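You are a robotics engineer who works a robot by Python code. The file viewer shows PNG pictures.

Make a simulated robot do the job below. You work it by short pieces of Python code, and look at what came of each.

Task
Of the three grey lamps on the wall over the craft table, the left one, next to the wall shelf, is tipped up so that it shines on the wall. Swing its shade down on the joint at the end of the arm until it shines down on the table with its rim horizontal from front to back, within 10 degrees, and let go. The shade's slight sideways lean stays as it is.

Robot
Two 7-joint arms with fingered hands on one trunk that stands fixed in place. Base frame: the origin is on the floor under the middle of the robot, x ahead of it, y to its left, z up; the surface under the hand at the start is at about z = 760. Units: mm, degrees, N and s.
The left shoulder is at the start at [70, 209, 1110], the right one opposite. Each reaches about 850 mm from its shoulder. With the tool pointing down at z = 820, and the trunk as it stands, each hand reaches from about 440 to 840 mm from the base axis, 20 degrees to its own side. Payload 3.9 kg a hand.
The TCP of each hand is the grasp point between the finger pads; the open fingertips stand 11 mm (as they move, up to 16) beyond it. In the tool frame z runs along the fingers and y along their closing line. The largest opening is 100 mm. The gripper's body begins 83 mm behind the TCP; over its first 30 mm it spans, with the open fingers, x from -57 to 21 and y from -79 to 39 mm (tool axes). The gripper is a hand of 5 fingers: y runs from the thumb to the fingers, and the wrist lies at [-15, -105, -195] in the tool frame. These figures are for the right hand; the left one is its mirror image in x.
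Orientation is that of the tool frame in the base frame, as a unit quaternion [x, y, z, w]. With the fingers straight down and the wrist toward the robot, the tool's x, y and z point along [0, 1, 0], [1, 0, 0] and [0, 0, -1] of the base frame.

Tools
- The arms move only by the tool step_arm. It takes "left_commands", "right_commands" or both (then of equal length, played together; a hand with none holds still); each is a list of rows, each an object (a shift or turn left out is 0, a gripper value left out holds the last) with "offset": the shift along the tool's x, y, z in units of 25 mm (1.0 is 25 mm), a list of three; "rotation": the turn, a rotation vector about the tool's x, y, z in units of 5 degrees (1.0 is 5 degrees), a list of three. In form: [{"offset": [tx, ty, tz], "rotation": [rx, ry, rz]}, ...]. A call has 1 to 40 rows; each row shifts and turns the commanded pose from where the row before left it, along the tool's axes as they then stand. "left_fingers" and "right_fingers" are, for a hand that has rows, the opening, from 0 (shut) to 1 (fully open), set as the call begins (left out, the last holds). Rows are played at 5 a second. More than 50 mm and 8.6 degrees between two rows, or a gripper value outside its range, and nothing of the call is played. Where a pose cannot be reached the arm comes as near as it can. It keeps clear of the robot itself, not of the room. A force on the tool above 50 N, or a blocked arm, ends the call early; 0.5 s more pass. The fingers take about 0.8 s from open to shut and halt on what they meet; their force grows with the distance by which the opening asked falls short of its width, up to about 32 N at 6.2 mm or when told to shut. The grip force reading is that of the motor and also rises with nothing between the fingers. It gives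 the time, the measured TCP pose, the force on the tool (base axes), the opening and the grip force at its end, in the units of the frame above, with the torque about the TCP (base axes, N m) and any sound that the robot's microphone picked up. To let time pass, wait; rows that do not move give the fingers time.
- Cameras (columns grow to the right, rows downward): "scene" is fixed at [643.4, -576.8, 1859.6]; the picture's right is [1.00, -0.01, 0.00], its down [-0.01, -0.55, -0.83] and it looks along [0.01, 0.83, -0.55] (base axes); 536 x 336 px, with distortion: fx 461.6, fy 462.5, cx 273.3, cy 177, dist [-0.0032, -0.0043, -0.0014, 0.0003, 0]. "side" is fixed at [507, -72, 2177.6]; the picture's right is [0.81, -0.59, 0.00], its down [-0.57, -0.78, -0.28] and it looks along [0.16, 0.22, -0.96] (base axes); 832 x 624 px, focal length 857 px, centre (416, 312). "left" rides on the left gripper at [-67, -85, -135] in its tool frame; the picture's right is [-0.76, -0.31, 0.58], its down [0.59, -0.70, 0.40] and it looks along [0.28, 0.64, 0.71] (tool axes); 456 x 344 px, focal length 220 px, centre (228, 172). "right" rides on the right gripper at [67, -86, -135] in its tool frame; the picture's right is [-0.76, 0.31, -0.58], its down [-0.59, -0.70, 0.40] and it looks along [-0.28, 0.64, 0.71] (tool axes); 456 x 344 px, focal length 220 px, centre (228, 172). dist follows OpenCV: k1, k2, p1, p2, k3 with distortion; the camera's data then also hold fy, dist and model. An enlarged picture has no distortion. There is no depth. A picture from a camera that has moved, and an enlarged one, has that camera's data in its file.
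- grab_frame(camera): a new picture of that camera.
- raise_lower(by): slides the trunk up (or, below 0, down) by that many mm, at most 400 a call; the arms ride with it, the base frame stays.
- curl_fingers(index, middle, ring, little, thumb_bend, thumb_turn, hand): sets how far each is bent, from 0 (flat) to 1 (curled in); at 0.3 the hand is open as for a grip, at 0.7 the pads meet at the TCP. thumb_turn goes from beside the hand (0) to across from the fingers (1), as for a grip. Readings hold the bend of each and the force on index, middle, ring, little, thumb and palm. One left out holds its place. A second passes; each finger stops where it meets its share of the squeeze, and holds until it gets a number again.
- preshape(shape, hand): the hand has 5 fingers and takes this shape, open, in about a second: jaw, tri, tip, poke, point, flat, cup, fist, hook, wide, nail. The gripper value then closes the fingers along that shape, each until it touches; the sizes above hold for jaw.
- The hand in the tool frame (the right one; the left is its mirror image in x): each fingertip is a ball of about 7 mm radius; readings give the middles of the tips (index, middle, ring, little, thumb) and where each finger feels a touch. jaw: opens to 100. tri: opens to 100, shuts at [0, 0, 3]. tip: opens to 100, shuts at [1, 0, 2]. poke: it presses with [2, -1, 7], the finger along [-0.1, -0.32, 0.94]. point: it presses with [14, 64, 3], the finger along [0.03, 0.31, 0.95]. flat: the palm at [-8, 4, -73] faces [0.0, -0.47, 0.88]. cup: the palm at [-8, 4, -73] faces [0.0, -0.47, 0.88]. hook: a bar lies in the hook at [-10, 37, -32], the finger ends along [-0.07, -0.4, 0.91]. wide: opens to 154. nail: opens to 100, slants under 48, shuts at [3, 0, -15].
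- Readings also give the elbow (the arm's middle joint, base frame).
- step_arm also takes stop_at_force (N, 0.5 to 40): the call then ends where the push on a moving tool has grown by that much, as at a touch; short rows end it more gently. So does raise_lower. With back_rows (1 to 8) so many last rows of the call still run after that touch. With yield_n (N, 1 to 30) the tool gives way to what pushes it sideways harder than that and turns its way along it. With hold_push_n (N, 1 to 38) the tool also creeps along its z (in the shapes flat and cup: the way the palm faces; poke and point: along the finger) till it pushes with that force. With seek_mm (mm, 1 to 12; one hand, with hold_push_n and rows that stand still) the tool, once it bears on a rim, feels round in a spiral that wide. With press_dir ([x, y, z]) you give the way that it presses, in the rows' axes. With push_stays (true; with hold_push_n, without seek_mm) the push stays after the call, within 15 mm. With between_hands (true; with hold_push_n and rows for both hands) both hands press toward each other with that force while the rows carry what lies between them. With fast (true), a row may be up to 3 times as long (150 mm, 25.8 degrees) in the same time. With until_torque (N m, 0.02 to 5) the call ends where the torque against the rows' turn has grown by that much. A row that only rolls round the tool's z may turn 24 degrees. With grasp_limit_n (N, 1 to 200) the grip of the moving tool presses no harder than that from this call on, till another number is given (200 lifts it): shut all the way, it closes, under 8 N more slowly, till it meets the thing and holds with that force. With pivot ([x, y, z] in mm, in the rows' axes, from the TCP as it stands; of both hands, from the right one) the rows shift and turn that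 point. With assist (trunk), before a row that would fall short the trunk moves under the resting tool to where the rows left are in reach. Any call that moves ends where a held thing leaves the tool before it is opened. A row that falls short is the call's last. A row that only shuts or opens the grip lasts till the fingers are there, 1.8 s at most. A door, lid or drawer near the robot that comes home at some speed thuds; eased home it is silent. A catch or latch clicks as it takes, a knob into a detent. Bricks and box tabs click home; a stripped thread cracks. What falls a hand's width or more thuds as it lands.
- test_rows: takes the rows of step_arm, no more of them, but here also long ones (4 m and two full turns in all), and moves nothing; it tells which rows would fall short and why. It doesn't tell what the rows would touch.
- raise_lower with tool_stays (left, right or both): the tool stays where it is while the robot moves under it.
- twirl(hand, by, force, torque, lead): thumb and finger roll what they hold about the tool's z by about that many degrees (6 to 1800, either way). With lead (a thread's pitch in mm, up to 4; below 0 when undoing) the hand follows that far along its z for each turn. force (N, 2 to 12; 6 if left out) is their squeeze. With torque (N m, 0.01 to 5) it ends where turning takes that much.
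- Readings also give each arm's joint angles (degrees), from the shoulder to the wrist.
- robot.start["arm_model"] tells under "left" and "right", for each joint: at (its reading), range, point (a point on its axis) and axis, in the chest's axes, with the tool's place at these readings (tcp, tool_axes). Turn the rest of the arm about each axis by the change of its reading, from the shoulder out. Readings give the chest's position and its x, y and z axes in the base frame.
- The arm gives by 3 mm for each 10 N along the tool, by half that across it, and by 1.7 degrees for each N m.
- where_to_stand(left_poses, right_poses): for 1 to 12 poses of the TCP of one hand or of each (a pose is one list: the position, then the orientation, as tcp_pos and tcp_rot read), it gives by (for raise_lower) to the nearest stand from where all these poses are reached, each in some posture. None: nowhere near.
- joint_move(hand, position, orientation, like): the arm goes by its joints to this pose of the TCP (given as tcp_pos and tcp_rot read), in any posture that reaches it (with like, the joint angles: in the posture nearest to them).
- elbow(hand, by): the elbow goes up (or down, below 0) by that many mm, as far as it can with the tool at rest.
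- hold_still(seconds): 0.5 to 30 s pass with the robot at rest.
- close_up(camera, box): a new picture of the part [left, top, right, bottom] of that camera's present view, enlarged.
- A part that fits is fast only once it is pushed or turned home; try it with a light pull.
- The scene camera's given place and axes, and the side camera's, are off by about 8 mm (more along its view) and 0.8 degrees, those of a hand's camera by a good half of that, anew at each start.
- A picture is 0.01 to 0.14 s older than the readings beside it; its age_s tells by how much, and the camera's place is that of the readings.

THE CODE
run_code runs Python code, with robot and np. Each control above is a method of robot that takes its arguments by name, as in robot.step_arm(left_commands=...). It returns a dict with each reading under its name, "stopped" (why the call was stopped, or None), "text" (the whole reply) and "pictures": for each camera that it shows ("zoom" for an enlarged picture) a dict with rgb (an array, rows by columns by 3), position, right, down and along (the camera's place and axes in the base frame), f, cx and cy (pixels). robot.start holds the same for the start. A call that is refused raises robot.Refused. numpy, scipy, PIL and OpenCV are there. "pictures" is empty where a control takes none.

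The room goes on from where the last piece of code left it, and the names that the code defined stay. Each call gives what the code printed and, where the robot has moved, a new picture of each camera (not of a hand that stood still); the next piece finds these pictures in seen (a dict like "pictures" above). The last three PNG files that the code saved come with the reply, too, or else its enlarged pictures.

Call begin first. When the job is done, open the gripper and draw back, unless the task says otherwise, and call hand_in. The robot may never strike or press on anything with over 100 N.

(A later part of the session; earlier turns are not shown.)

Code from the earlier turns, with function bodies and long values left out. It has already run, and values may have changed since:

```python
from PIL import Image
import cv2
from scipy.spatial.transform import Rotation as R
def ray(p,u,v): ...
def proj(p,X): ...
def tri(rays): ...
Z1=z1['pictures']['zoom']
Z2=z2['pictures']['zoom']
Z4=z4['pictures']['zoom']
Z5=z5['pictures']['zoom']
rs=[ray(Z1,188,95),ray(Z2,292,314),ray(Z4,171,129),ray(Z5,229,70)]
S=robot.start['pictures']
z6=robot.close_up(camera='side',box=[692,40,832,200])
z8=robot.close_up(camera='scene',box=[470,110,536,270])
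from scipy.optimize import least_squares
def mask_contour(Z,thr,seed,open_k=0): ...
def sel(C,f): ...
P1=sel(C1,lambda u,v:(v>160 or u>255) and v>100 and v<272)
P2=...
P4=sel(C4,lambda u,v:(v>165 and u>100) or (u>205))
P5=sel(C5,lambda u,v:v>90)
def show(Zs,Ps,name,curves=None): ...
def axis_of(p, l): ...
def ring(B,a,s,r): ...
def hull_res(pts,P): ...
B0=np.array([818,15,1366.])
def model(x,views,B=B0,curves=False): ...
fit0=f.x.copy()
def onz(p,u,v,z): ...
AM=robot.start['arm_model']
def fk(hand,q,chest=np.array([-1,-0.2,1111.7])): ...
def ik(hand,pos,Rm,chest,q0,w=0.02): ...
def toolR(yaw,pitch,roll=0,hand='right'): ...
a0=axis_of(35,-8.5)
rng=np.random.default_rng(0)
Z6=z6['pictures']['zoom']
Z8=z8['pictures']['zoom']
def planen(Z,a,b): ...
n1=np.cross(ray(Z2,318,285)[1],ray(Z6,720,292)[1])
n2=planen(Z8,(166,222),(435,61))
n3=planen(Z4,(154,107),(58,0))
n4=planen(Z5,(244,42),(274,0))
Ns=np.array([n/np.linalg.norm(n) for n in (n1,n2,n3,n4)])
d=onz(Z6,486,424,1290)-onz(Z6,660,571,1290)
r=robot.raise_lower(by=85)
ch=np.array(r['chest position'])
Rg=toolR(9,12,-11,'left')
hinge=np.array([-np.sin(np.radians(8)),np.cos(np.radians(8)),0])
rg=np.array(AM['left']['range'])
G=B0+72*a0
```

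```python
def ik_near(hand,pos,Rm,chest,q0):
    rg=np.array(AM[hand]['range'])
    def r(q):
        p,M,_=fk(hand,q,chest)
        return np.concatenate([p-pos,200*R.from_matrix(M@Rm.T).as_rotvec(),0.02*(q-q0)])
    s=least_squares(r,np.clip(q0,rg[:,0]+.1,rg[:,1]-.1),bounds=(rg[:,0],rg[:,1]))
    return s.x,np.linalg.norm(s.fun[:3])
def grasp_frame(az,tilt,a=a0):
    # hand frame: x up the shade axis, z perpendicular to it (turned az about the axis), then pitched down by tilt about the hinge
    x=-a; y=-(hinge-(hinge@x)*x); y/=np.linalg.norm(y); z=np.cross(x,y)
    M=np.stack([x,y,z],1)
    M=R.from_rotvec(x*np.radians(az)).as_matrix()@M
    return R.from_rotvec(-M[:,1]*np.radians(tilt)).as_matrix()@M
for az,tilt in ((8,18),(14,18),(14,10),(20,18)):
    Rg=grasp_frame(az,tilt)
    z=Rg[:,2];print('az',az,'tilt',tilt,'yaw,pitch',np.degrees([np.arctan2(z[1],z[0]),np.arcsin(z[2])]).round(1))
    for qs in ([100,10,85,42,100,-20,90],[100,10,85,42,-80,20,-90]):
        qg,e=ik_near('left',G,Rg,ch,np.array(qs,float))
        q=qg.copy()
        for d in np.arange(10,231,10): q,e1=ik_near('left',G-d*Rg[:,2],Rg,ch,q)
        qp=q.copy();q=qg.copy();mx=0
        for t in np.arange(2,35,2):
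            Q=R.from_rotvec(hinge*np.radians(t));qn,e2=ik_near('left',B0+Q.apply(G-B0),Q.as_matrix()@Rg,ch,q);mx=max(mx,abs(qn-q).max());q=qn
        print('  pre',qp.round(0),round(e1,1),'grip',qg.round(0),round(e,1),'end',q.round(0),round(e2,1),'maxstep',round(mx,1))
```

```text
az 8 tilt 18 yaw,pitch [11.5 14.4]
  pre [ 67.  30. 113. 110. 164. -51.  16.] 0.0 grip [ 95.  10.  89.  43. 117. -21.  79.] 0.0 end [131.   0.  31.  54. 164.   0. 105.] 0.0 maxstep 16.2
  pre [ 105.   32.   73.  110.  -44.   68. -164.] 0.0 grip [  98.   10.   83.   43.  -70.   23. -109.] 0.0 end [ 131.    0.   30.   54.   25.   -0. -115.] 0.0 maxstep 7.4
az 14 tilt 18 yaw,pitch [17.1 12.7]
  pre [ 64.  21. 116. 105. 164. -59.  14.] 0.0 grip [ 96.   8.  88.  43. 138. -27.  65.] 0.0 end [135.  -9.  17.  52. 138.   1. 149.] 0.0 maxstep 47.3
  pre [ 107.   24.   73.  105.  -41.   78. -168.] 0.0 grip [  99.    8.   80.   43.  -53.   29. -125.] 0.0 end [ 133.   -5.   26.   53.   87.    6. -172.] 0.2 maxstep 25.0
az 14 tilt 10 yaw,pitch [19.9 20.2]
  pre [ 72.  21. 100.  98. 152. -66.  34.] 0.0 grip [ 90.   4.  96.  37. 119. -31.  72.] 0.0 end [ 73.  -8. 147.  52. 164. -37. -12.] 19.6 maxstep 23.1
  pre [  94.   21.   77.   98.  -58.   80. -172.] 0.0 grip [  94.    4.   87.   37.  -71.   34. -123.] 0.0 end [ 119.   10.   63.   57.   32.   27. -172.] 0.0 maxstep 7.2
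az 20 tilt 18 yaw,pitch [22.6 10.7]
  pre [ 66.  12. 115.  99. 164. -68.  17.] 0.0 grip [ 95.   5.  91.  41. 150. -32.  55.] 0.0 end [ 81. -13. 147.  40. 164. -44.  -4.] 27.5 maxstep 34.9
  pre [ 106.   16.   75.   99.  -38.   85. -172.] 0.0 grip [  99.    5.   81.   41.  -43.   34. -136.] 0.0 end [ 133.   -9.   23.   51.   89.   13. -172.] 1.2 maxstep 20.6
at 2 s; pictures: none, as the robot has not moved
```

```python
for az in (0,4,8,11):
  for tilt in (4,8,12,15):
    Rg=grasp_frame(az,tilt)
    z=Rg[:,2];s='az %d tilt %d %s'%(az,tilt,np.degrees([np.arctan2(z[1],z[0]),np.arcsin(z[2])]).round(0))
    for qs in ([98,10,83,42,-80,25,-100],[92,10,100,42,-100,20,-90]):
        qg,e=ik_near('left',G,Rg,ch,np.array(qs,float))
        q=qg.copy();mx=0;m6=99
        for t in np.arange(2,35,2):
            Q=R.from_rotvec(hinge*np.radians(t));qn,e2=ik_near('left',B0+Q.apply(G-B0),Q.as_matrix()@Rg,ch,q);mx=max(mx,abs(qn-q).max());q=qn;m6=min(m6,q[5])
        print(s,'grip',qg.round(0),round(e,1),'end',q.round(0),round(e2,1),'maxstep',round(mx,1),'min q6',round(m6))
```

```text
az 0 tilt 4 [ 7. 30.] grip [  96.    1.   68.   25. -100.   43.  -86.] 0.0 end [ 119.   15.   57.   62.  -22.   15. -116.] 0.0 maxstep 6.4 min q6 15
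az 0 tilt 4 [ 7. 30.] grip [  92.    2.   86.   25. -117.   39.  -84.] 0.0 end [ 115.   17.   64.   62.  -14.   14. -130.] 0.0 maxstep 12.0 min q6 13
az 0 tilt 8 [ 6. 26.] grip [ 98.   5.  70.  32. -98.  38. -86.] 0.0 end [ 121.   14.   53.   60.  -22.   10. -107.] 0.0 maxstep 6.2 min q6 10
az 0 tilt 8 [ 6. 26.] grip [  93.    6.   87.   32. -114.   33.  -84.] 0.0 end [ 120.   15.   57.   60.  -14.    9. -119.] 0.0 maxstep 13.8 min q6 9
az 0 tilt 12 [ 5. 22.] grip [ 99.   8.  71.  36. -96.  33. -84.] 0.0 end [123.  12.  51.  58. -26.   4. -95.] 0.0 maxstep 6.2 min q6 4
az 0 tilt 12 [ 5. 22.] grip [  94.    9.   88.   36. -112.   27.  -81.] 0.0 end [ 122.   13.   52.   58.  -17.    4. -105.] 0.0 maxstep 15.1 min q6 4
az 0 tilt 15 [ 4. 19.] grip [101.   9.  71.  38. -95.  29. -81.] 0.0 end [123.  12.  52.  56. -32.  -1. -85.] 0.0 maxstep 6.1 min q6 -1
az 0 tilt 15 [ 4. 19.] grip [  95.   10.   87.   38. -111.   24.  -78.] 0.0 end [123.  12.  52.  56. -24.  -1. -93.] 0.0 maxstep 15.7 min q6 -1
az 4 tilt 4 [11. 29.] grip [ 95.   2.  74.  28. -94.  41. -96.] 0.0 end [ 119.   14.   58.   62.   -5.   19. -135.] 0.0 maxstep 6.5 min q6 19
az 4 tilt 4 [11. 29.] grip [  90.    3.   92.   28. -112.   36.  -94.] 0.0 end [ 114.   17.   68.   62.    3.   19. -152.] 0.0 maxstep 11.8 min q6 16
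az 4 tilt 8 [10. 25.] grip [ 96.   6.  77.  34. -91.  36. -97.] 0.0 end [ 123.   12.   51.   60.    0.   13. -127.] 0.0 maxstep 6.8 min q6 13
az 4 tilt 8 [10. 25.] grip [  90.    6.   95.   34. -108.   30.  -95.] 0.0 end [ 120.   14.   58.   60.    9.   14. -143.] 0.0 maxstep 12.4 min q6 14
az 4 tilt 12 [ 9. 21.] grip [ 97.   8.  78.  38. -88.  30. -96.] 0.0 end [ 126.    9.   45.   58.    1.    7. -116.] 0.0 maxstep 7.0 min q6 7
az 4 tilt 12 [ 9. 21.] grip [  90.    8.   97.   38. -105.   24.  -94.] 0.0 end [ 125.   10.   48.   58.   11.    8. -129.] 0.0 maxstep 13.7 min q6 8
az 4 tilt 15 [ 8. 18.] grip [ 98.   9.  79.  40. -86.  26. -95.] 0.0 end [ 127.    7.   42.   56.   -1.    3. -106.] 0.0 maxstep 7.2 min q6 3
az 4 tilt 15 [ 8. 18.] grip [  91.   10.   98.   40. -102.   19.  -94.] 0.0 end [ 127.    7.   43.   56.    9.    3. -117.] 0.0 maxstep 14.1 min q6 3
az 8 tilt 4 [16. 28.] grip [  94.    2.   79.   30.  -89.   40. -105.] 0.0 end [ 116.   14.   64.   62.    8.   24. -155.] 0.0 maxstep 6.5 min q6 24
az 8 tilt 4 [16. 28.] grip [  88.    2.   98.   30. -106.   34. -104.] 0.0 end [ 109.   17.   77.   62.   11.   26. -172.] 0.0 maxstep 10.9 min q6 20
az 8 tilt 8 [14. 24.] grip [  95.    5.   81.   35.  -84.   35. -107.] 0.0 end [ 121.   11.   56.   60.   18.   19. -150.] 0.0 maxstep 6.8 min q6 19
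az 8 tilt 8 [14. 24.] grip [  88.    5.  102.   35. -102.   28. -107.] 0.0 end [ 115.   15.   69.   60.   23.   22. -170.] 0.0 maxstep 11.4 min q6 18
az 8 tilt 12 [13. 20.] grip [  95.    8.   83.   39.  -80.   30. -108.] 0.0 end [ 127.    7.   45.   58.   26.   12. -140.] 0.0 maxstep 7.1 min q6 12
az 8 tilt 12 [13. 20.] grip [  88.    7.  105.   39.  -96.   22. -109.] 0.0 end [ 123.   11.   54.   58.   35.   15. -161.] 0.0 maxstep 12.3 min q6 15
az 8 tilt 15 [12. 17.] grip [  96.    9.   84.   41.  -75.   26. -109.] 0.0 end [ 130.    3.   36.   56.   27.    5. -128.] 0.0 maxstep 7.3 min q6 5
az 8 tilt 15 [12. 17.] grip [  88.    8.  105.   41.  -89.   18. -112.] 0.0 end [ 129.    5.   40.   56.   41.    7. -146.] 0.0 maxstep 12.5 min q6 7
az 11 tilt 4 [19. 27.] grip [  93.    1.   82.   30.  -84.   40. -112.] 0.0 end [ 113.   14.   71.   61.   12.   29. -168.] 0.0 maxstep 6.3 min q6 29
az 11 tilt 4 [19. 27.] grip [  87.    1.  102.   30. -102.   34. -111.] 0.0 end [ 111.   15.   75.   61.   12.   30. -172.] 0.0 maxstep 9.9 min q6 22
az 11 tilt 8 [18. 23.] grip [  94.    4.   84.   36.  -79.   35. -115.] 0.0 end [ 117.   12.   64.   59.   24.   25. -167.] 0.0 maxstep 6.7 min q6 25
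az 11 tilt 8 [18. 23.] grip [  86.    4.  106.   36.  -96.   28. -115.] 0.0 end [ 115.   13.   68.   59.   24.   26. -172.] 0.0 maxstep 10.6 min q6 21
az 11 tilt 12 [16. 19.] grip [  95.    7.   85.   39.  -73.   31. -117.] 0.0 end [ 124.    9.   53.   57.   38.   18. -163.] 0.0 maxstep 8.3 min q6 18
az 11 tilt 12 [16. 19.] grip [  87.    6.  107.   39.  -87.   23. -120.] 0.0 end [ 120.   11.   60.   57.   39.   21. -172.] 0.0 maxstep 10.6 min q6 20
az 11 tilt 15 [15. 16.] grip [  96.    8.   84.   42.  -67.   28. -118.] 0.0 end [ 129.    3.   38.   56.   50.   10. -153.] 0.0 maxstep 10.1 min q6 10
az 11 tilt 15 [15. 16.] grip [  89.    7.  104.   42.  -77.   21. -123.] 0.0 end [ 125.    7.   50.   56.   54.   15. -172.] 0.0 maxstep 10.2 min q6 15
at 2 s; pictures: none, as the robot has not moved
```

```python
Rg=grasp_frame(7,11)
qg,e=ik_near('left',G,Rg,ch,np.array([96,8,82,38,-82,31,-105.]))
q=qg.copy()
for d in np.arange(10,231,10): q,e1=ik_near('left',G-d*Rg[:,2],Rg,ch,q)
qp=q;Ppre=G-230*Rg[:,2]
print(Ppre,qp.round(0),e1)
q0=np.array(r['left_joint angles'])
for t in np.linspace(0,1,11):
    p,M,pts=fk('left',q0+(qp-q0)*t,ch)
    print(round(t,1),p.round(0),'wrist',pts[5].round(0),'elbow',pts[3].round(0),'d lamp',round(np.linalg.norm(p-B0)),'d shelf',round(np.linalg.norm(p-[865,276,1350])))
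```

```text
[ 649.74207114  -42.11486562 1223.90296423] [  90.   31.   81.  105.  -60.   66. -167.] 0.0003547073462185898
0.0 [ 388.  190. 1581.] wrist [ 283.  206. 1776.] elbow [ 155.  262. 1468.] d lamp 511 d shelf 537
0.1 [ 452.  253. 1544.] wrist [ 359.  180. 1732.] elbow [ 188.  269. 1454.] d lamp 472 d shelf 457
0.2 [ 512.  301. 1533.] wrist [ 424.  156. 1676.] elbow [ 219.  276. 1435.] d lamp 451 d shelf 399
0.3 [ 575.  317. 1535.] wrist [ 476.  132. 1611.] elbow [ 248.  284. 1412.] d lamp 423 d shelf 347
0.4 [ 639.  294. 1530.] wrist [ 514.  110. 1539.] elbow [ 272.  291. 1386.] d lamp 370 d shelf 289
0.5 [ 695.  242. 1501.] wrist [ 537.   90. 1464.] elbow [ 293.  298. 1358.] d lamp 292 d shelf 230
0.6 [ 732.  179. 1447.] wrist [ 546.   71. 1389.] elbow [ 310.  305. 1327.] d lamp 202 d shelf 192
0.7 [ 744.  117. 1380.] wrist [ 541.   55. 1316.] elbow [ 322.  312. 1294.] d lamp 126 d shelf 202
0.8 [ 734.   62. 1314.] wrist [ 522.   41. 1249.] elbow [ 330.  319. 1260.] d lamp 109 d shelf 254
0.9 [ 702.   10. 1261.] wrist [ 493.   30. 1190.] elbow [ 333.  326. 1226.] d lamp 156 d shelf 324
1.0 [ 650.  -42. 1224.] wrist [ 455.   22. 1140.] elbow [ 331.  333. 1192.] d lamp 228 d shelf 404
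at 2 s; pictures: none, as the robot has not moved
```

```python
def seg_d(p,a,b):
    a=np.array(a,float);b=np.array(b,float);t=np.clip((p-a)@(b-a)/((b-a)@(b-a)),0,1);return np.linalg.norm(p-a-t*(b-a))
def path_clear(qa,qb):
    dl=ds=dr=dev=1e9;dev=0
    pa=fk('left',qa,ch)[0];pb=fk('left',qb,ch)[0]
    for t in np.linspace(0,1,21):
        p,M,pts=fk('left',qa+(qb-qa)*t,ch)
        dl=min(dl,np.linalg.norm(p-B0),np.linalg.norm(p-G));ds=min(ds,seg_d(p,[865,276,1350],[800,750,1350]))
        dr=min(dr,seg_d(p,[397,-170,1553],[292,-185,1750]),seg_d(pts[5],[397,-170,1553],[292,-185,1750]))
        dev=max(dev,seg_d(p,pa,pb))
    return [round(v) for v in (dl,ds,dr,dev)]
for W in ([135,40,78,90,-10,115,-20],[130,45,78,100,-10,115,-20],[130,35,78,95,-10,120,-40],[125,45,78,105,-20,110,-50],[135,45,78,95,-10,120,-10]):
    W=np.array(W,float);p,M,_=fk('left',W,ch)
    print(W,p.round(0),path_clear(q0,W),path_clear(W,qp))
```

```text
[135.  40.  78.  90. -10. 115. -20.] [ 627.  274. 1528.] [360, 296, 321, 95] [132, 224, 322, 66]
[130.  45.  78. 100. -10. 115. -20.] [ 636.  258. 1454.] [316, 251, 328, 103] [147, 218, 340, 52]
[130.  35.  78.  95. -10. 120. -40.] [ 649.  190. 1447.] [257, 252, 279, 110] [139, 237, 287, 47]
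[125.  45.  78. 105. -20. 110. -50.] [ 650.  205. 1425.] [260, 239, 320, 139] [154, 231, 346, 36]
[135.  45.  78.  95. -10. 120. -10.] [ 609.  307. 1503.] [384, 293, 339, 78] [141, 218, 341, 69]
at 2 s; pictures: none, as the robot has not moved
```

```python
best=[]
for k in range(400):
    W=np.array([rng.uniform(85,140),rng.uniform(20,60),rng.uniform(65,100),rng.uniform(100,125),rng.uniform(-70,20),rng.uniform(60,140),rng.uniform(-160,0)])
    c1=path_clear(q0,W);c2=path_clear(W,qp)
    sc=min(c1[0],c2[0]+5,c1[1],c2[1],c1[2],c2[2])-max(0,c1[3]-150)-max(0,c2[3]-150)-0.05*max(c1[3],c2[3])
    best.append((sc,W.round(0),fk('left',W,ch)[0].round(0),c1,c2))
best.sort(key=lambda b:-b[0])
for b in best[:6]: print(b)
```

```text
(225.55, array([ 93.,  43.,  76., 121., -15., 128.,  -6.]), array([ 580.,  155., 1045.]), [344, 266, 316, 149], [228, 390, 434, 38])
(220.2, array([103.,  44.,  94., 125.,   8., 138.,  -2.]), array([ 533.,  128., 1159.]), [327, 319, 272, 96], [220, 360, 350, 37])
(219.8, array([ 95.,  51.,  79., 116., -12., 129., -12.]), array([ 604.,  250., 1071.]), [384, 262, 352, 124], [221, 332, 434, 48])
(218.7, array([109.,  36.,  86., 117.,  11., 107., -15.]), array([ 597.,   30., 1199.]), [226, 260, 257, 146], [222, 389, 336, 22])
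(217.45, array([116.,  43.,  68., 118.,  15., 118., -64.]), array([ 577.,  155., 1085.]), [306, 251, 306, 151], [221, 357, 413, 48])
(214.95, array([101.,  52.,  72., 109., -11., 133., -30.]), array([ 607.,  312., 1061.]), [412, 258, 361, 121], [216, 310, 434, 61])
at 2 s; pictures: none, as the robot has not moved
```

```python
def L(v): return [float(x) for x in v]
def brief(r,h='left'):
    print('t',r['t'],'stopped',r['stopped'])
    for k in ('tcp_pos','tcp_rot','ft_force','torque','finger_gap','grasp_force','bend','finger forces','fingertips','joint angles'):
        print('  ',k,np.asarray(r[h+'_'+k]).tolist())
    for k in r:
        if 'touch' in k or 'sound' in k: print('  ',k,r[k])
W=np.array([103.,44,94,122,8,136,-4]);p,M,_=fk('left',W,ch)
r=robot.joint_move(hand='left',position=L(p),orientation=L(R.from_matrix(M).as_quat()),like=L(W));brief(r)
if r['stopped'] is None and np.abs(np.array(r['left_joint angles'])-W).max()<20:
    r=robot.joint_move(hand='left',position=L(Ppre),orientation=L(R.from_matrix(Rg).as_quat()),like=L(qp));brief(r)
    r=robot.preshape(shape='wide',hand='left');brief(r)
```

```text
t 4.5 stopped None
   tcp_pos [549.1, 134.4, 1164.4]
   tcp_rot [-0.362, 0.714, -0.277, 0.531]
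   ft_force [0.5, 0.4, -0.2]
   torque [0.02, 0.03, -0.02]
   finger_gap 99.9
   grasp_force 0.0
   bend [0.3, 0.3, 0.3, 0.3, 0.3, 0.98]
   finger forces [0.0, 0.0, 0.1, 0.0, 0.1, 0.0]
   fingertips [[-6.2, 55.6, 0.1], [11.4, 57.0, 4.8], [27.9, 58.0, -0.6], [43.1, 53.5, -20.7], [0.3, -58.9, 2.7]]
   joint angles [105.8, 43.8, 91.4, 121.7, 11.6, 133.3, -1.2]
Traceback (most recent call last):
  File "code14", line 12, in <module>
    r=robot.joint_move(hand='left',position=L(Ppre),orientation=L(R.from_matrix(Rg).as_quat()),like=L(qp));brief(r)
Refused: it found no way there; nothing moved
at 5 s; pictures: scene, left, side
```

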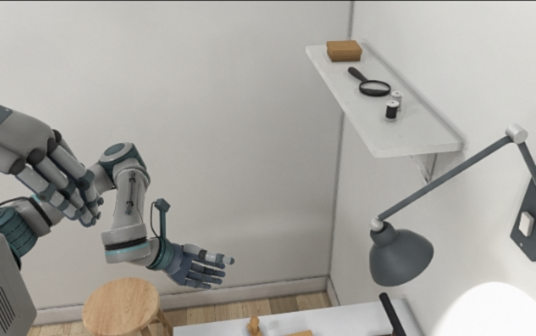

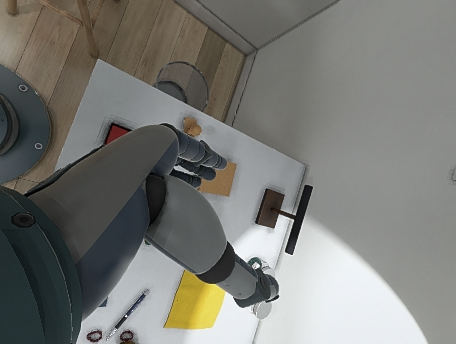

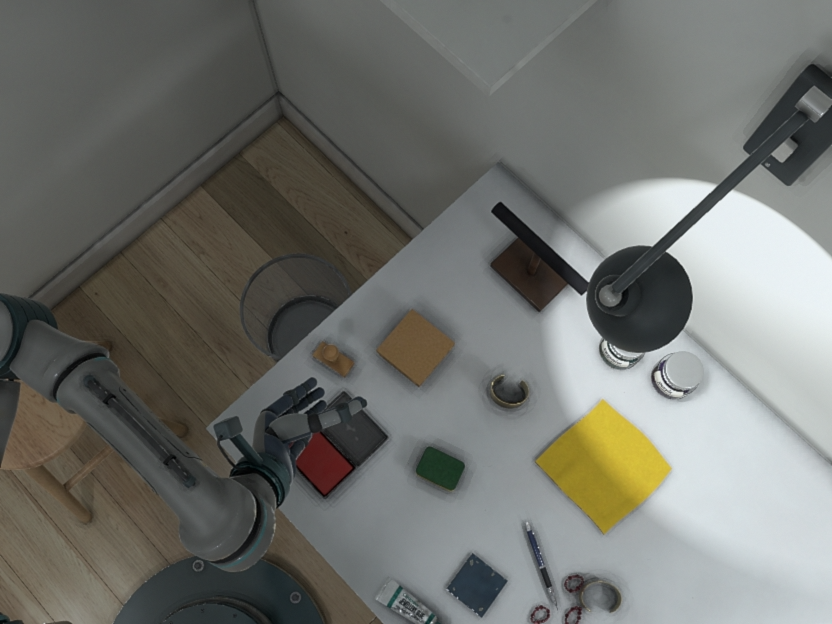

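```python
def pose(r,h='left'): return np.array(r[h+'_tcp_pos'],float),R.from_quat(r[h+'_tcp_rot']).as_matrix()
def rows_through(p,M,poses):
    rows=[]
    for p2,M2 in poses:
        rows.append({'offset':L(M.T@(p2-p)/25),'rotation':L(np.degrees(R.from_matrix(M.T@M2).as_rotvec())/5)});p,M=p2,M2
    return rows
def line(p,M,p2,M2,n):
    rv=R.from_matrix(M2@M.T).as_rotvec()
    return [(p+(p2-p)*t,R.from_rotvec(rv*t).as_matrix()@M) for t in np.arange(1,n+1)/n]
p,M=pose(r)
print(np.degrees(R.from_matrix(Rg@M.T).magnitude()))
print(robot.test_rows(left_commands=rows_through(p,M,line(p,M,Ppre,Rg,20)+line(Ppre,Rg,G,Rg,12)))['text'])
for d in (230,180):
  for q3 in (50,65,80,100):
    q,e=ik_near('left',G-d*Rg[:,2],Rg,ch,np.array([95+(80-q3),28,q3,100,-60,66,-150.]));print(d,q.round(0),round(e,1),fk('left',q,ch)[2][3].round(0))
qn=np.array(r['left_joint angles'])
for t in np.linspace(0,1,6): print(fk('left',qn+(qp-qn)*t,ch)[0].round(0),(qn+(qp-qn)*t).round(0))
```

```text
143.20774062674073
left hand would fall short: row 30, 31, 32 (row 30: joint 3, 7 at its end (1 is at the shoulder); short by 20.0 mm and 0.0 degrees; another posture of the arm reaches the last pose; with assist the robot looks for a place from which the rows are in reach)
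left fingertips at the last pose, as now bent (base frame): [[868.0, -49.0, 1316.0], [865.0, -47.0, 1333.0], [855.0, -45.0, 1347.0], [829.0, -43.0, 1352.0], [856.0, 62.0, 1294.0]]
230 [ 115.   22.   54.  105.  -54.   82. -154.] 0.0 [ 328.  293. 1298.]
230 [ 106.   27.   64.  105.  -57.   76. -159.] 0.0 [ 332.  315. 1258.]
230 [  95.   30.   75.  105.  -59.   70. -165.] 0.0 [ 333.  329. 1213.]
230 [  80.   32.   92.  105.  -61.   60. -172.] 0.0 [ 327.  335. 1152.]
180 [ 115.   21.   54.   95.  -53.   73. -146.] 0.0 [ 329.  289. 1297.]
180 [ 107.   26.   64.   95.  -56.   68. -151.] 0.0 [ 334.  308. 1261.]
180 [  97.   29.   76.   95.  -58.   61. -157.] 0.0 [ 336.  321. 1220.]
180 [  83.   30.   93.   95.  -60.   53. -164.] 0.0 [ 333.  326. 1164.]
[ 550.  134. 1165.] [106.  44.  91. 122.  12. 133.  -1.]
[ 607.   93. 1187.] [103.  41.  89. 118.  -3. 120. -34.]
[ 639.   56. 1199.] [100.  39.  87. 115. -17. 107. -68.]
[ 657.   26. 1205.] [  96.   36.   85.  111.  -31.   93. -101.]
[ 663.   -2. 1214.] [  93.   34.   83.  108.  -46.   80. -134.]
[ 650.  -42. 1224.] [  90.   31.   81.  105.  -60.   66. -167.]
at 5 s; pictures: scene, side
```

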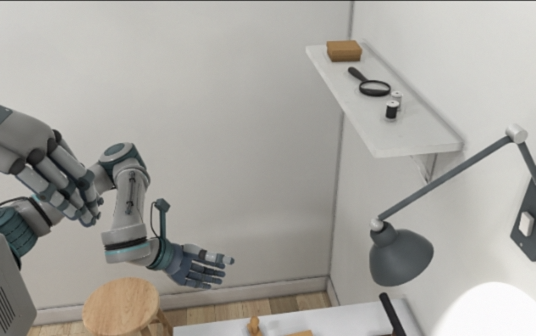

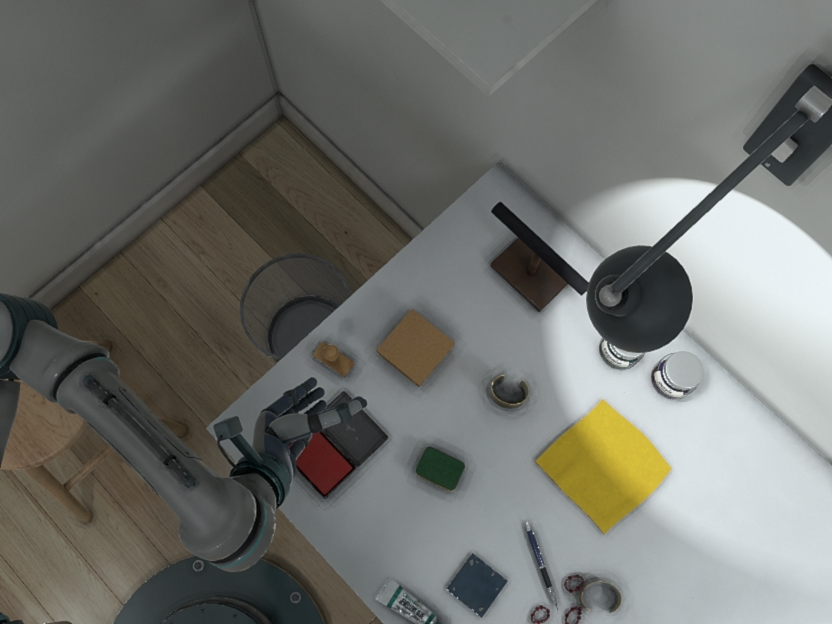

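```python
Ppre=G-210*Rg[:,2]
qp,e=ik_near('left',Ppre,Rg,ch,np.array([115,22,54,100,-54,78,-150.]))
print(path_clear(qn,qp))
try:
    r=robot.joint_move(hand='left',position=L(Ppre),orientation=L(R.from_matrix(Rg).as_quat()),like=L(qp));brief(r)
    r=robot.preshape(shape='wide',hand='left');brief(r)
except robot.Refused as e: print(e)
```

```text
[205, 347, 349, 33]
it found no way there; nothing moved
at 5 s; pictures: scene, side
```

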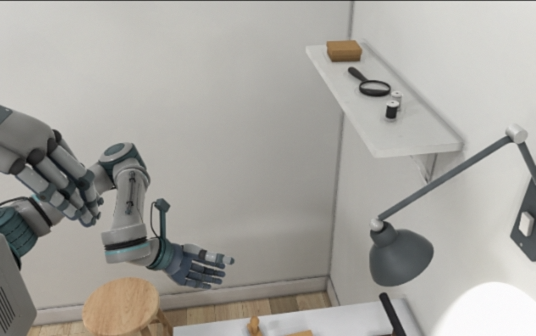

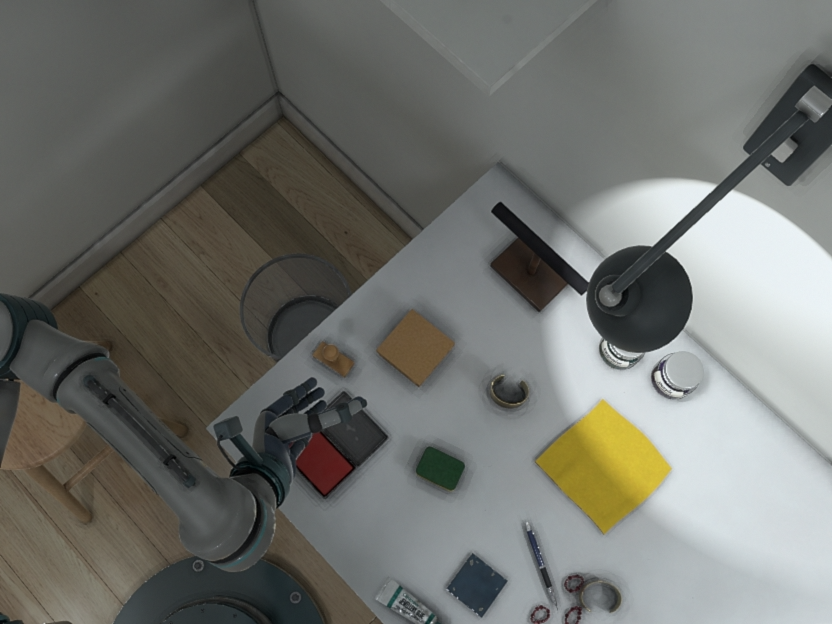

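```python
W1=np.array([104,40,85,120,0,75,-5.]);W2=np.array([108,32,70,114,-25,72,-75.])
for a,b in ((qn,W1),(W1,W2),(W2,qp)): print(fk('left',b,ch)[0].round(0),path_clear(a,b))
```

```text
[ 599.  -41. 1235.] [253, 368, 349, 31]
[ 616.  -73. 1175.] [261, 430, 374, 8]
[ 668.  -38. 1231.] [209, 389, 418, 18]
at 5 s; pictures: none, as the robot has not moved
```

```python
def jgo(W):
    global r
    p,M,_=fk('left',W,ch)
    r=robot.joint_move(hand='left',position=L(p),orientation=L(R.from_matrix(M).as_quat()),like=L(W))
    print(r['stopped'],r['left_tcp_pos'],r['left_joint angles'],r['left_ft_force'])
    return r['stopped'] is None and np.abs(np.array(r['left_joint angles'])-W).max()<20
try:
    for W in (W1,W2,qp):
        if not jgo(W): break
except robot.Refused as e: print(W,e)
```

```text
None [599.8, -41.4, 1234.2] [104.9, 39.7, 83.8, 119.9, 0.0, 74.8, -4.3] [0.2, -0.4, -0.5]
None [616.7, -72.6, 1175.6] [106.8, 32.3, 71.6, 113.8, -25.0, 71.7, -76.4] [-0.6, -0.4, 0.1]
None [668.6, -39.0, 1231.5] [118.1, 19.4, 50.5, 100.9, -52.4, 80.0, -148.2] [0.4, 0.5, -0.5]
at 10 s; pictures: scene, left, side
```

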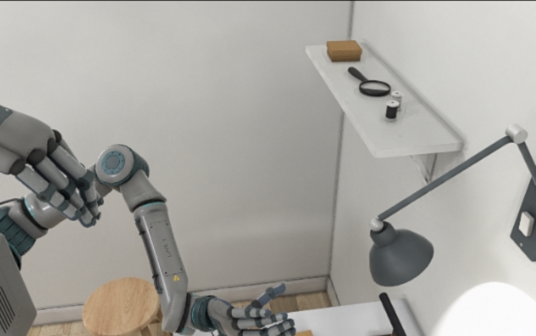

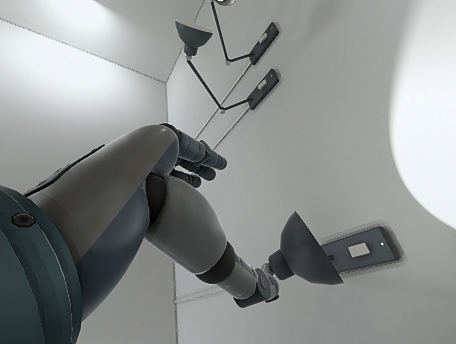

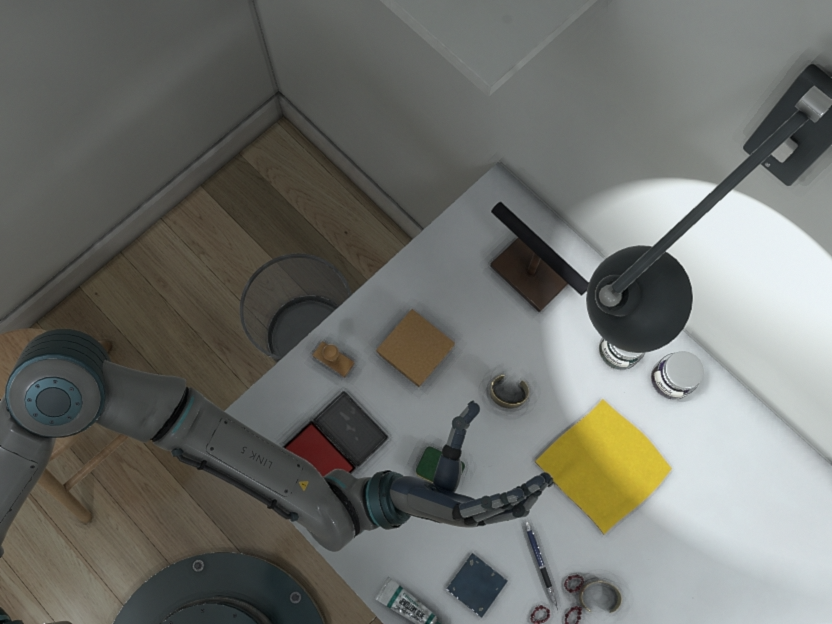

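```python
r=robot.preshape(shape='wide',hand='left');brief(r)
Z9=robot.close_up(camera='left',box=[240,195,370,295])['pictures']['zoom']
im=Z9['rgb'].copy()
for s,rr in fit0[2:].reshape(-1,2): cv2.polylines(im,[np.round(proj(Z9,ring(B0,a0,s,rr))).astype(np.int32)],True,(0,255,0),1)
cv2.circle(im,tuple(np.round(proj(Z9,B0)).astype(int).tolist()),3,(255,0,0),-1)
Image.fromarray(cv2.resize(np.hstack([Z9['rgb'],im]),None,fx=1.5,fy=1.5,interpolation=cv2.INTER_CUBIC)).save('o.png')
def arc(p,M,B,t,n,h=None):
    h=hinge if h is None else h
    return [(B+R.from_rotvec(h*np.radians(x)).apply(p-B),R.from_rotvec(h*np.radians(x)).as_matrix()@M) for x in t*np.arange(1,n+1)/n]
p,M=pose(r)
print(robot.test_rows(left_commands=rows_through(p,M,line(p,M,G,Rg,14)+arc(G,Rg,B0,34,17)))['text'])
print(robot.test_rows(left_commands=rows_through(p,M,line(p,M,G+12*Rg[:,2],Rg,20)))['text'])
```

```text
t 11.3 stopped None
   tcp_pos [668.6, -38.7, 1231.3]
   tcp_rot [0.548, 0.137, 0.825, 0.024]
   ft_force [0.9, 0.7, -0.3]
   torque [0.0, -0.04, 0.0]
   finger_gap 152.8
   grasp_force 0.0
   bend [0.11, 0.14, 0.11, 0.0, 0.0, 1.0]
   finger forces [0.1, 0.0, 0.1, 0.0, 0.0, 0.0]
   fingertips [[-6.4, 82.4, -18.7], [11.6, 82.7, -14.2], [28.6, 82.2, -17.3], [46.8, 74.9, -41.1], [1.2, -84.6, -13.9]]
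   joint angles [118.1, 19.4, 50.5, 101.0, -52.3, 80.0, -148.1]
every row is in reach
left fingertips at the last pose, as now bent (base frame): [[822.0, -82.0, 1313.0], [828.0, -78.0, 1329.0], [829.0, -72.0, 1345.0], [807.0, -66.0, 1367.0], [784.0, 78.0, 1281.0]]
every row is in reach
left fingertips at the last pose, as now bent (base frame): [[864.0, -76.0, 1321.0], [861.0, -73.0, 1338.0], [852.0, -69.0, 1352.0], [822.0, -64.0, 1358.0], [847.0, 87.0, 1286.0]]
at 11 s; pictures: scene, left, side, o.png
```

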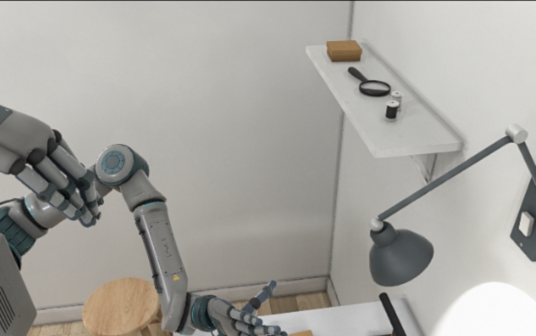

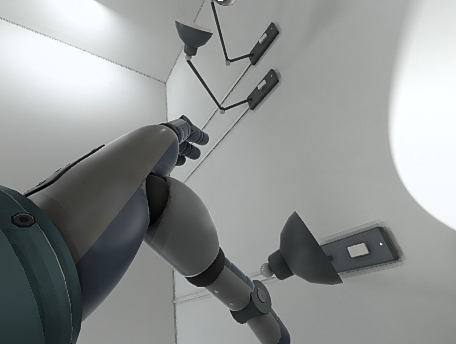

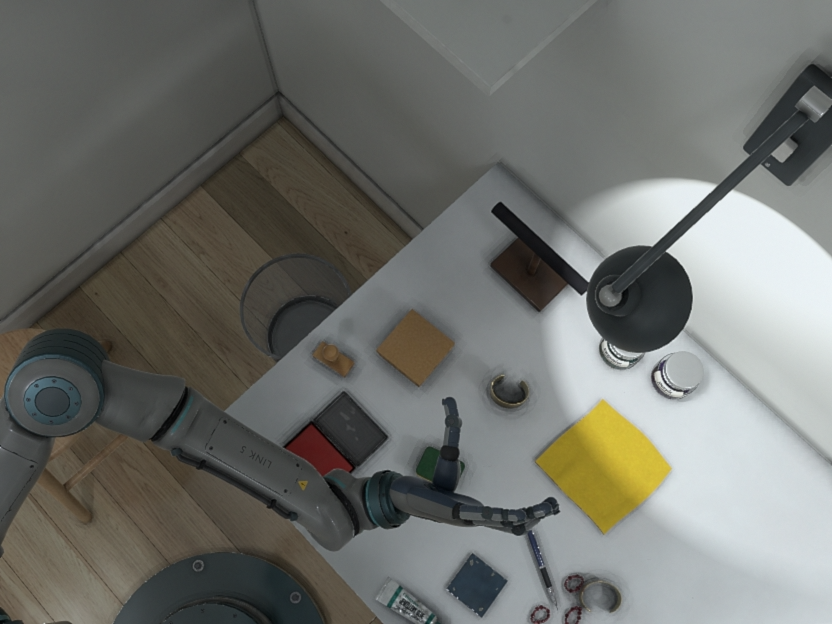

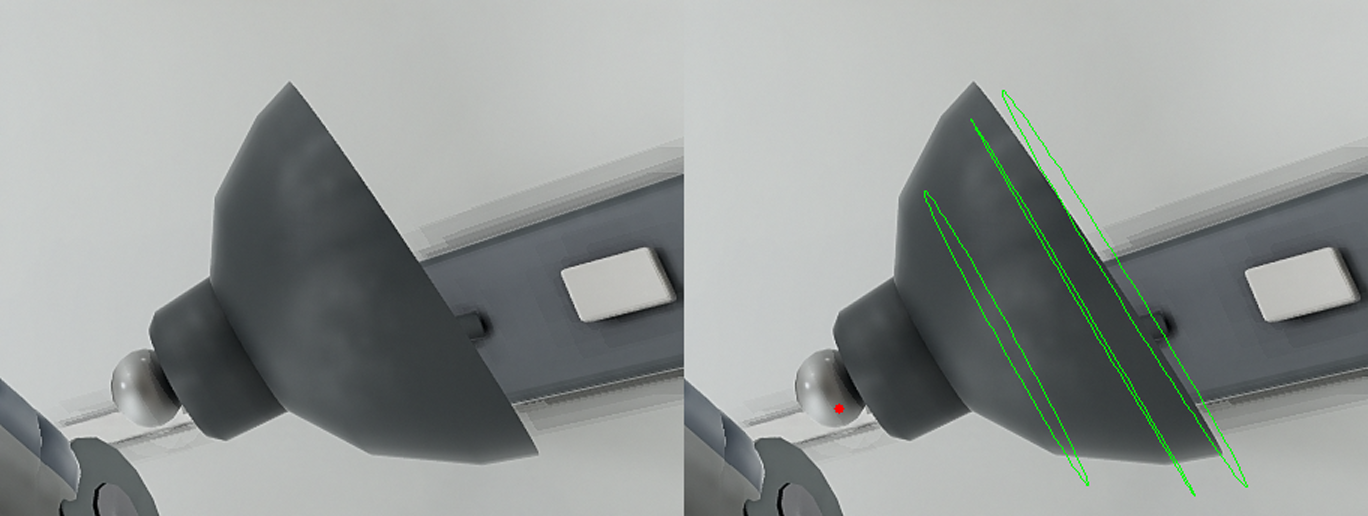

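```python
b9=(147/1.5,388/1.5)
def wtri(rays,sig):
    A=np.zeros((3,3));b=np.zeros(3)
    for (o,w),s in zip(rays,sig):
        M=(np.eye(3)-np.outer(w,w))/s**2;A+=M;b+=M@o
    X=np.linalg.solve(A,b);return X,[round(float(np.linalg.norm(np.cross(X-o,w))),1) for o,w in rays]
B1,res=wtri(rs+[ray(Z9,*b9)],[9,9,5,5,3]);print(B1,res)
print(tri([rs[2],ray(Z9,*b9)]))
e9=np.array([(290,82),(274,99),(258,116),(236,157),(215,197),(212,240),(538,455),(510,460),(480,464),(425,460),(373,455),(330,433),(310,110),(350,172),(400,237),(490,372),(520,422)])/1.5
views=[(Z1,P1,(188,95)),(Z2,P2,(292,314)),(Z4,P4,(171,129)),(Z5,P5,(229,70)),(Z9,np.repeat(e9,6,0),b9)]
f=least_squares(model,np.array([35,-8.5,35,20,52,42,75,54,87,57.]),args=(views,B1),loss='soft_l1',f_scale=0.5)
print(f.x.round(1),np.std(f.fun));fit1=f.x.copy();a1=axis_of(*fit1[:2])
fw=np.cross(hinge,[0,0,1]);print('lamp frame tilt,lean',np.degrees(np.arctan2(a1@fw,-a1[2])),np.degrees(np.arcsin(a1@hinge)))
show([v[0] for v in views],[v[1][:1] for v in views],'c.png',model(f.x,views,B1,curves=True))
```

```text
[ 817.48912337   11.43345276 1366.44835674] [8.4, 9.5, 4.1, 1.5, 2.2]
(array([ 817.03295632,   12.05556622, 1364.73092596]), [2.8836478089234996, 2.883647808923442])
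[34.8 -9.1 36.8 26.  49.1 40.4 72.6 53.1 84.8 57.2] 1.1876400696125786
lamp frame tilt,lean 33.472997397362185 -13.60691404977154
at 11 s; pictures: c.png
```

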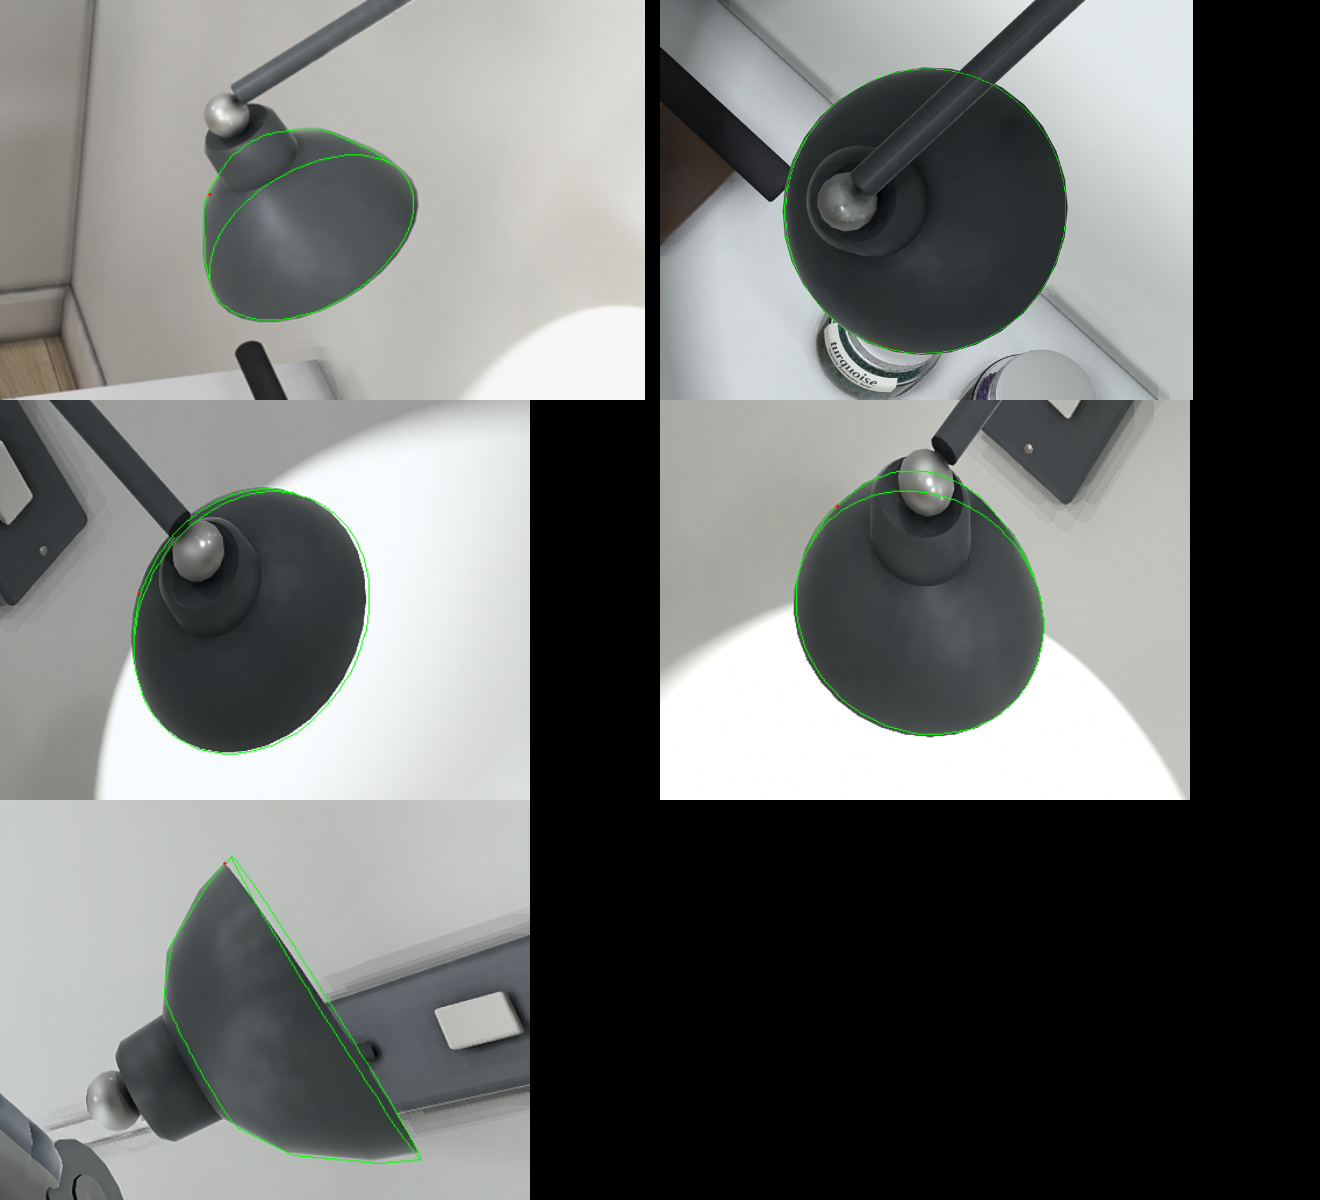

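```python
def model2(x,views,B,curves=False):
    a=axis_of(x[0],x[1]); prof=x[4:].reshape(-1,2)
    e1=np.cross(hinge,a);e1/=-np.linalg.norm(e1);e2=np.cross(-a,e1)
    O=B+x[2]*e1+x[3]*e2
    out=[];cv=[]
    for Z,P,b in views:
        off=np.array(b)-proj(Z,B)
        pts=np.vstack([proj(Z,ring(O,a,s,r)) for s,r in prof])+off
        d,h=hull_res(pts,P)
        sc=np.linalg.norm(B-Z['position'])/Z['f']
        out.append(d*sc);cv.append([h,proj(Z,ring(O,a,*prof[-1]))+off])
    return cv if curves else np.concatenate(out)
f=least_squares(model2,np.array([35,-8.5,0,0,35,20,52,42,75,54,85,57.]),args=(views,B1),loss='soft_l1',f_scale=0.5)
print(f.x.round(1),np.std(f.fun));fit2=f.x.copy();a2=axis_of(*fit2[:2])
print('lamp frame tilt,lean',np.degrees(np.arctan2(a2@fw,-a2[2])),np.degrees(np.arcsin(a2@hinge)))
show([v[0] for v in views],[v[1][:1] for v in views],'c.png',model2(f.x,views,B1,curves=True))
print('rod end',wtri([ray(Z1,197,77),ray(Z2,316,288),ray(Z4,155,107),ray(Z5,244,42)],[9,9,5,5])[0]-wtri(rs,[9,9,5,5])[0])
```

```text
[32.9 -9.   2.9 -0.4 37.4 26.9 49.2 40.5 72.6 53.2 85.3 57. ] 1.0302501141489055
lamp frame tilt,lean 31.548715863231017 -13.288984535810675
rod end [ 3.99700915  0.77573067 12.08887169]
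at 11 s; pictures: c.png
```

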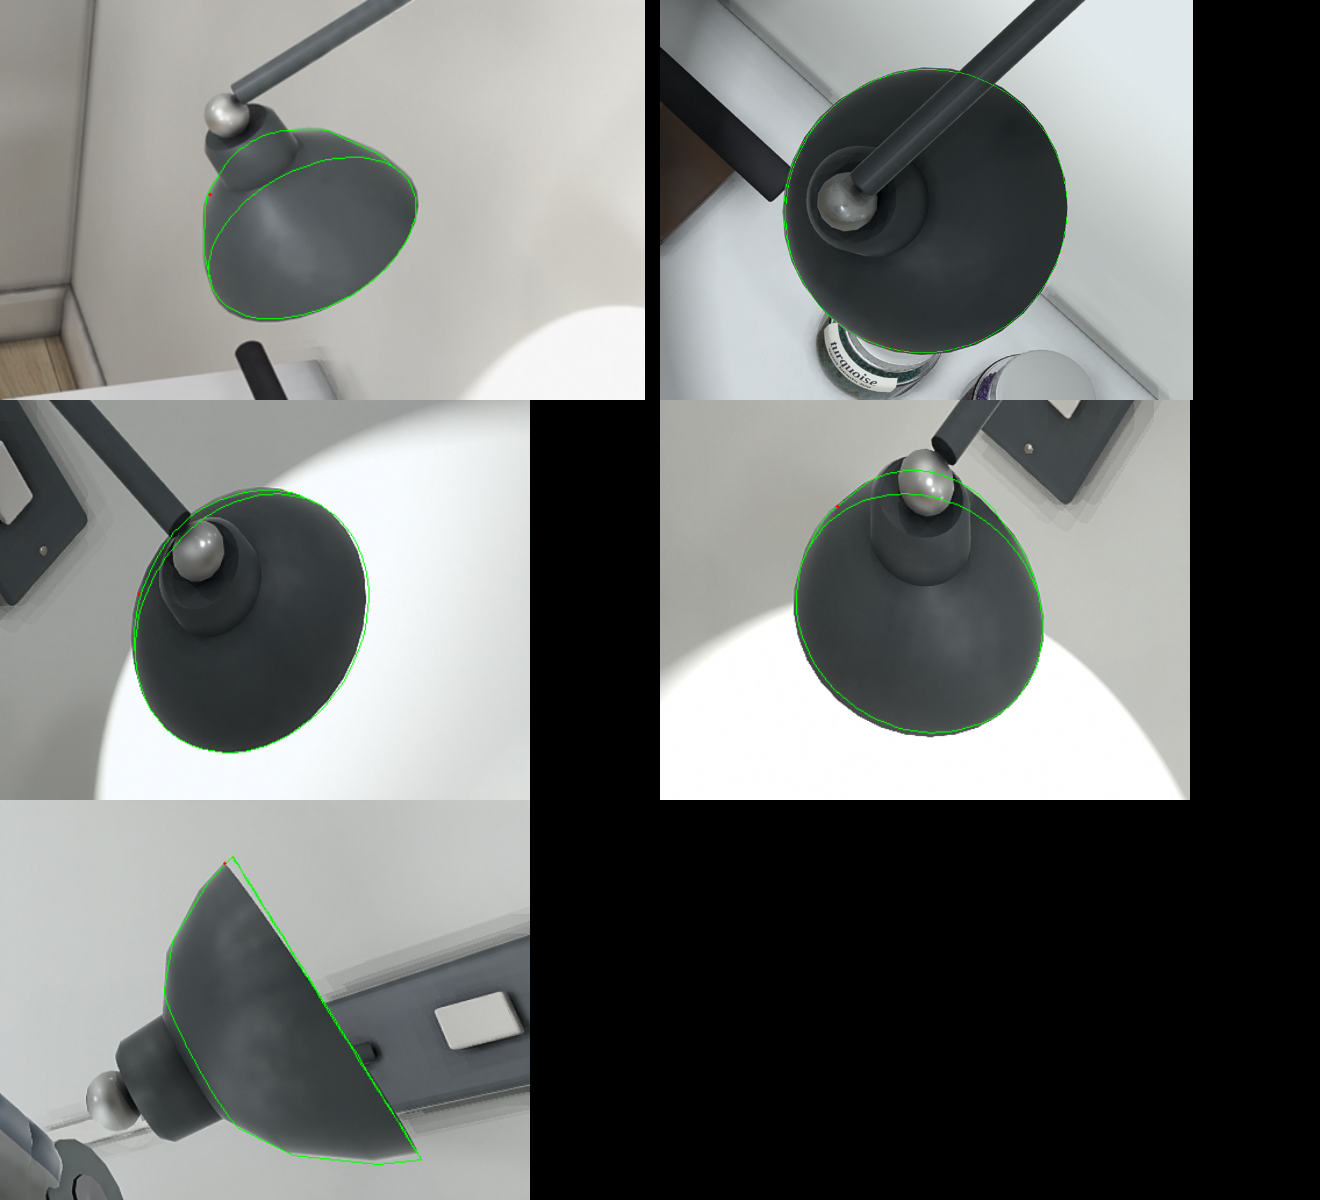

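```python
a=axis_of(34,-9)
Rg=grasp_frame(7,10,a)
G=B1+72*a+np.array([1.5,0,1])
print(G,Rg.round(3))
p,M=pose(r)
r=robot.step_arm(left_commands=rows_through(p,M,line(p,M,G-90*Rg[:,2],Rg,12)),stop_at_force=5);brief(r)
Z10=robot.close_up(camera='left',box=[170,140,410,321])['pictures']['zoom']
Z11=robot.close_up(camera='side',box=[480,225,720,465])['pictures']['zoom']
Z12=robot.close_up(camera='scene',box=[270,190,470,336])['pictures']['zoom']
def overlay(Z,B,a,r,prof=((33,20),(49,40.5),(72.6,53.2),(85,57))):
    im=Z['rgb'].copy()
    for s,rr in prof: cv2.polylines(im,[np.round(proj(Z,ring(B,a,s,rr))).astype(np.int32)],True,(0,255,0),1)
    cv2.circle(im,tuple(np.round(proj(Z,B)).astype(int).tolist()),3,(255,0,0),-1)
    p,M=pose(r)
    for t in r['left_fingertips']: cv2.circle(im,tuple(np.round(proj(Z,p+M@np.array(t))).astype(int).tolist()),3,(255,255,0),-1)
    return im
for i,Z in enumerate((Z10,Z11,Z12)):
    im=overlay(Z,B1,a,r)
    if i!=1: im=cv2.resize(im,None,fx=2,fy=2,interpolation=cv2.INTER_CUBIC)
    Image.fromarray(im).save(f'o{i}.png')
```

```text
[8.58755322e+02 1.70171280e-01 1.30849254e+03] [[-0.4    0.113  0.909]
 [ 0.195 -0.959  0.205]
 [ 0.895  0.259  0.362]]
t 16.5 stopped None
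   tcp_pos [775.7, -16.2, 1275.1]
   tcp_rot [0.547, 0.141, 0.825, 0.025]
   ft_force [0.2, 0.2, -0.9]
   torque [-0.02, 0.02, -0.05]
   finger_gap 153.0
   grasp_force 0.1
   bend [0.11, 0.13, 0.1, 0.0, 0.0, 1.0]
   finger forces [0.1, 0.0, 0.0, 0.1, 0.1, 0.1]
   fingertips [[-5.6, 82.8, -20.2], [11.6, 83.6, -16.1], [28.1, 84.2, -18.9], [46.9, 76.0, -42.8], [-0.6, -84.9, -13.2]]
   joint angles [114.0, 14.2, 52.2, 73.6, -51.6, 58.6, -128.0]
at 17 s; pictures: scene, left, side, o0.png, o1.png, o2.png
```

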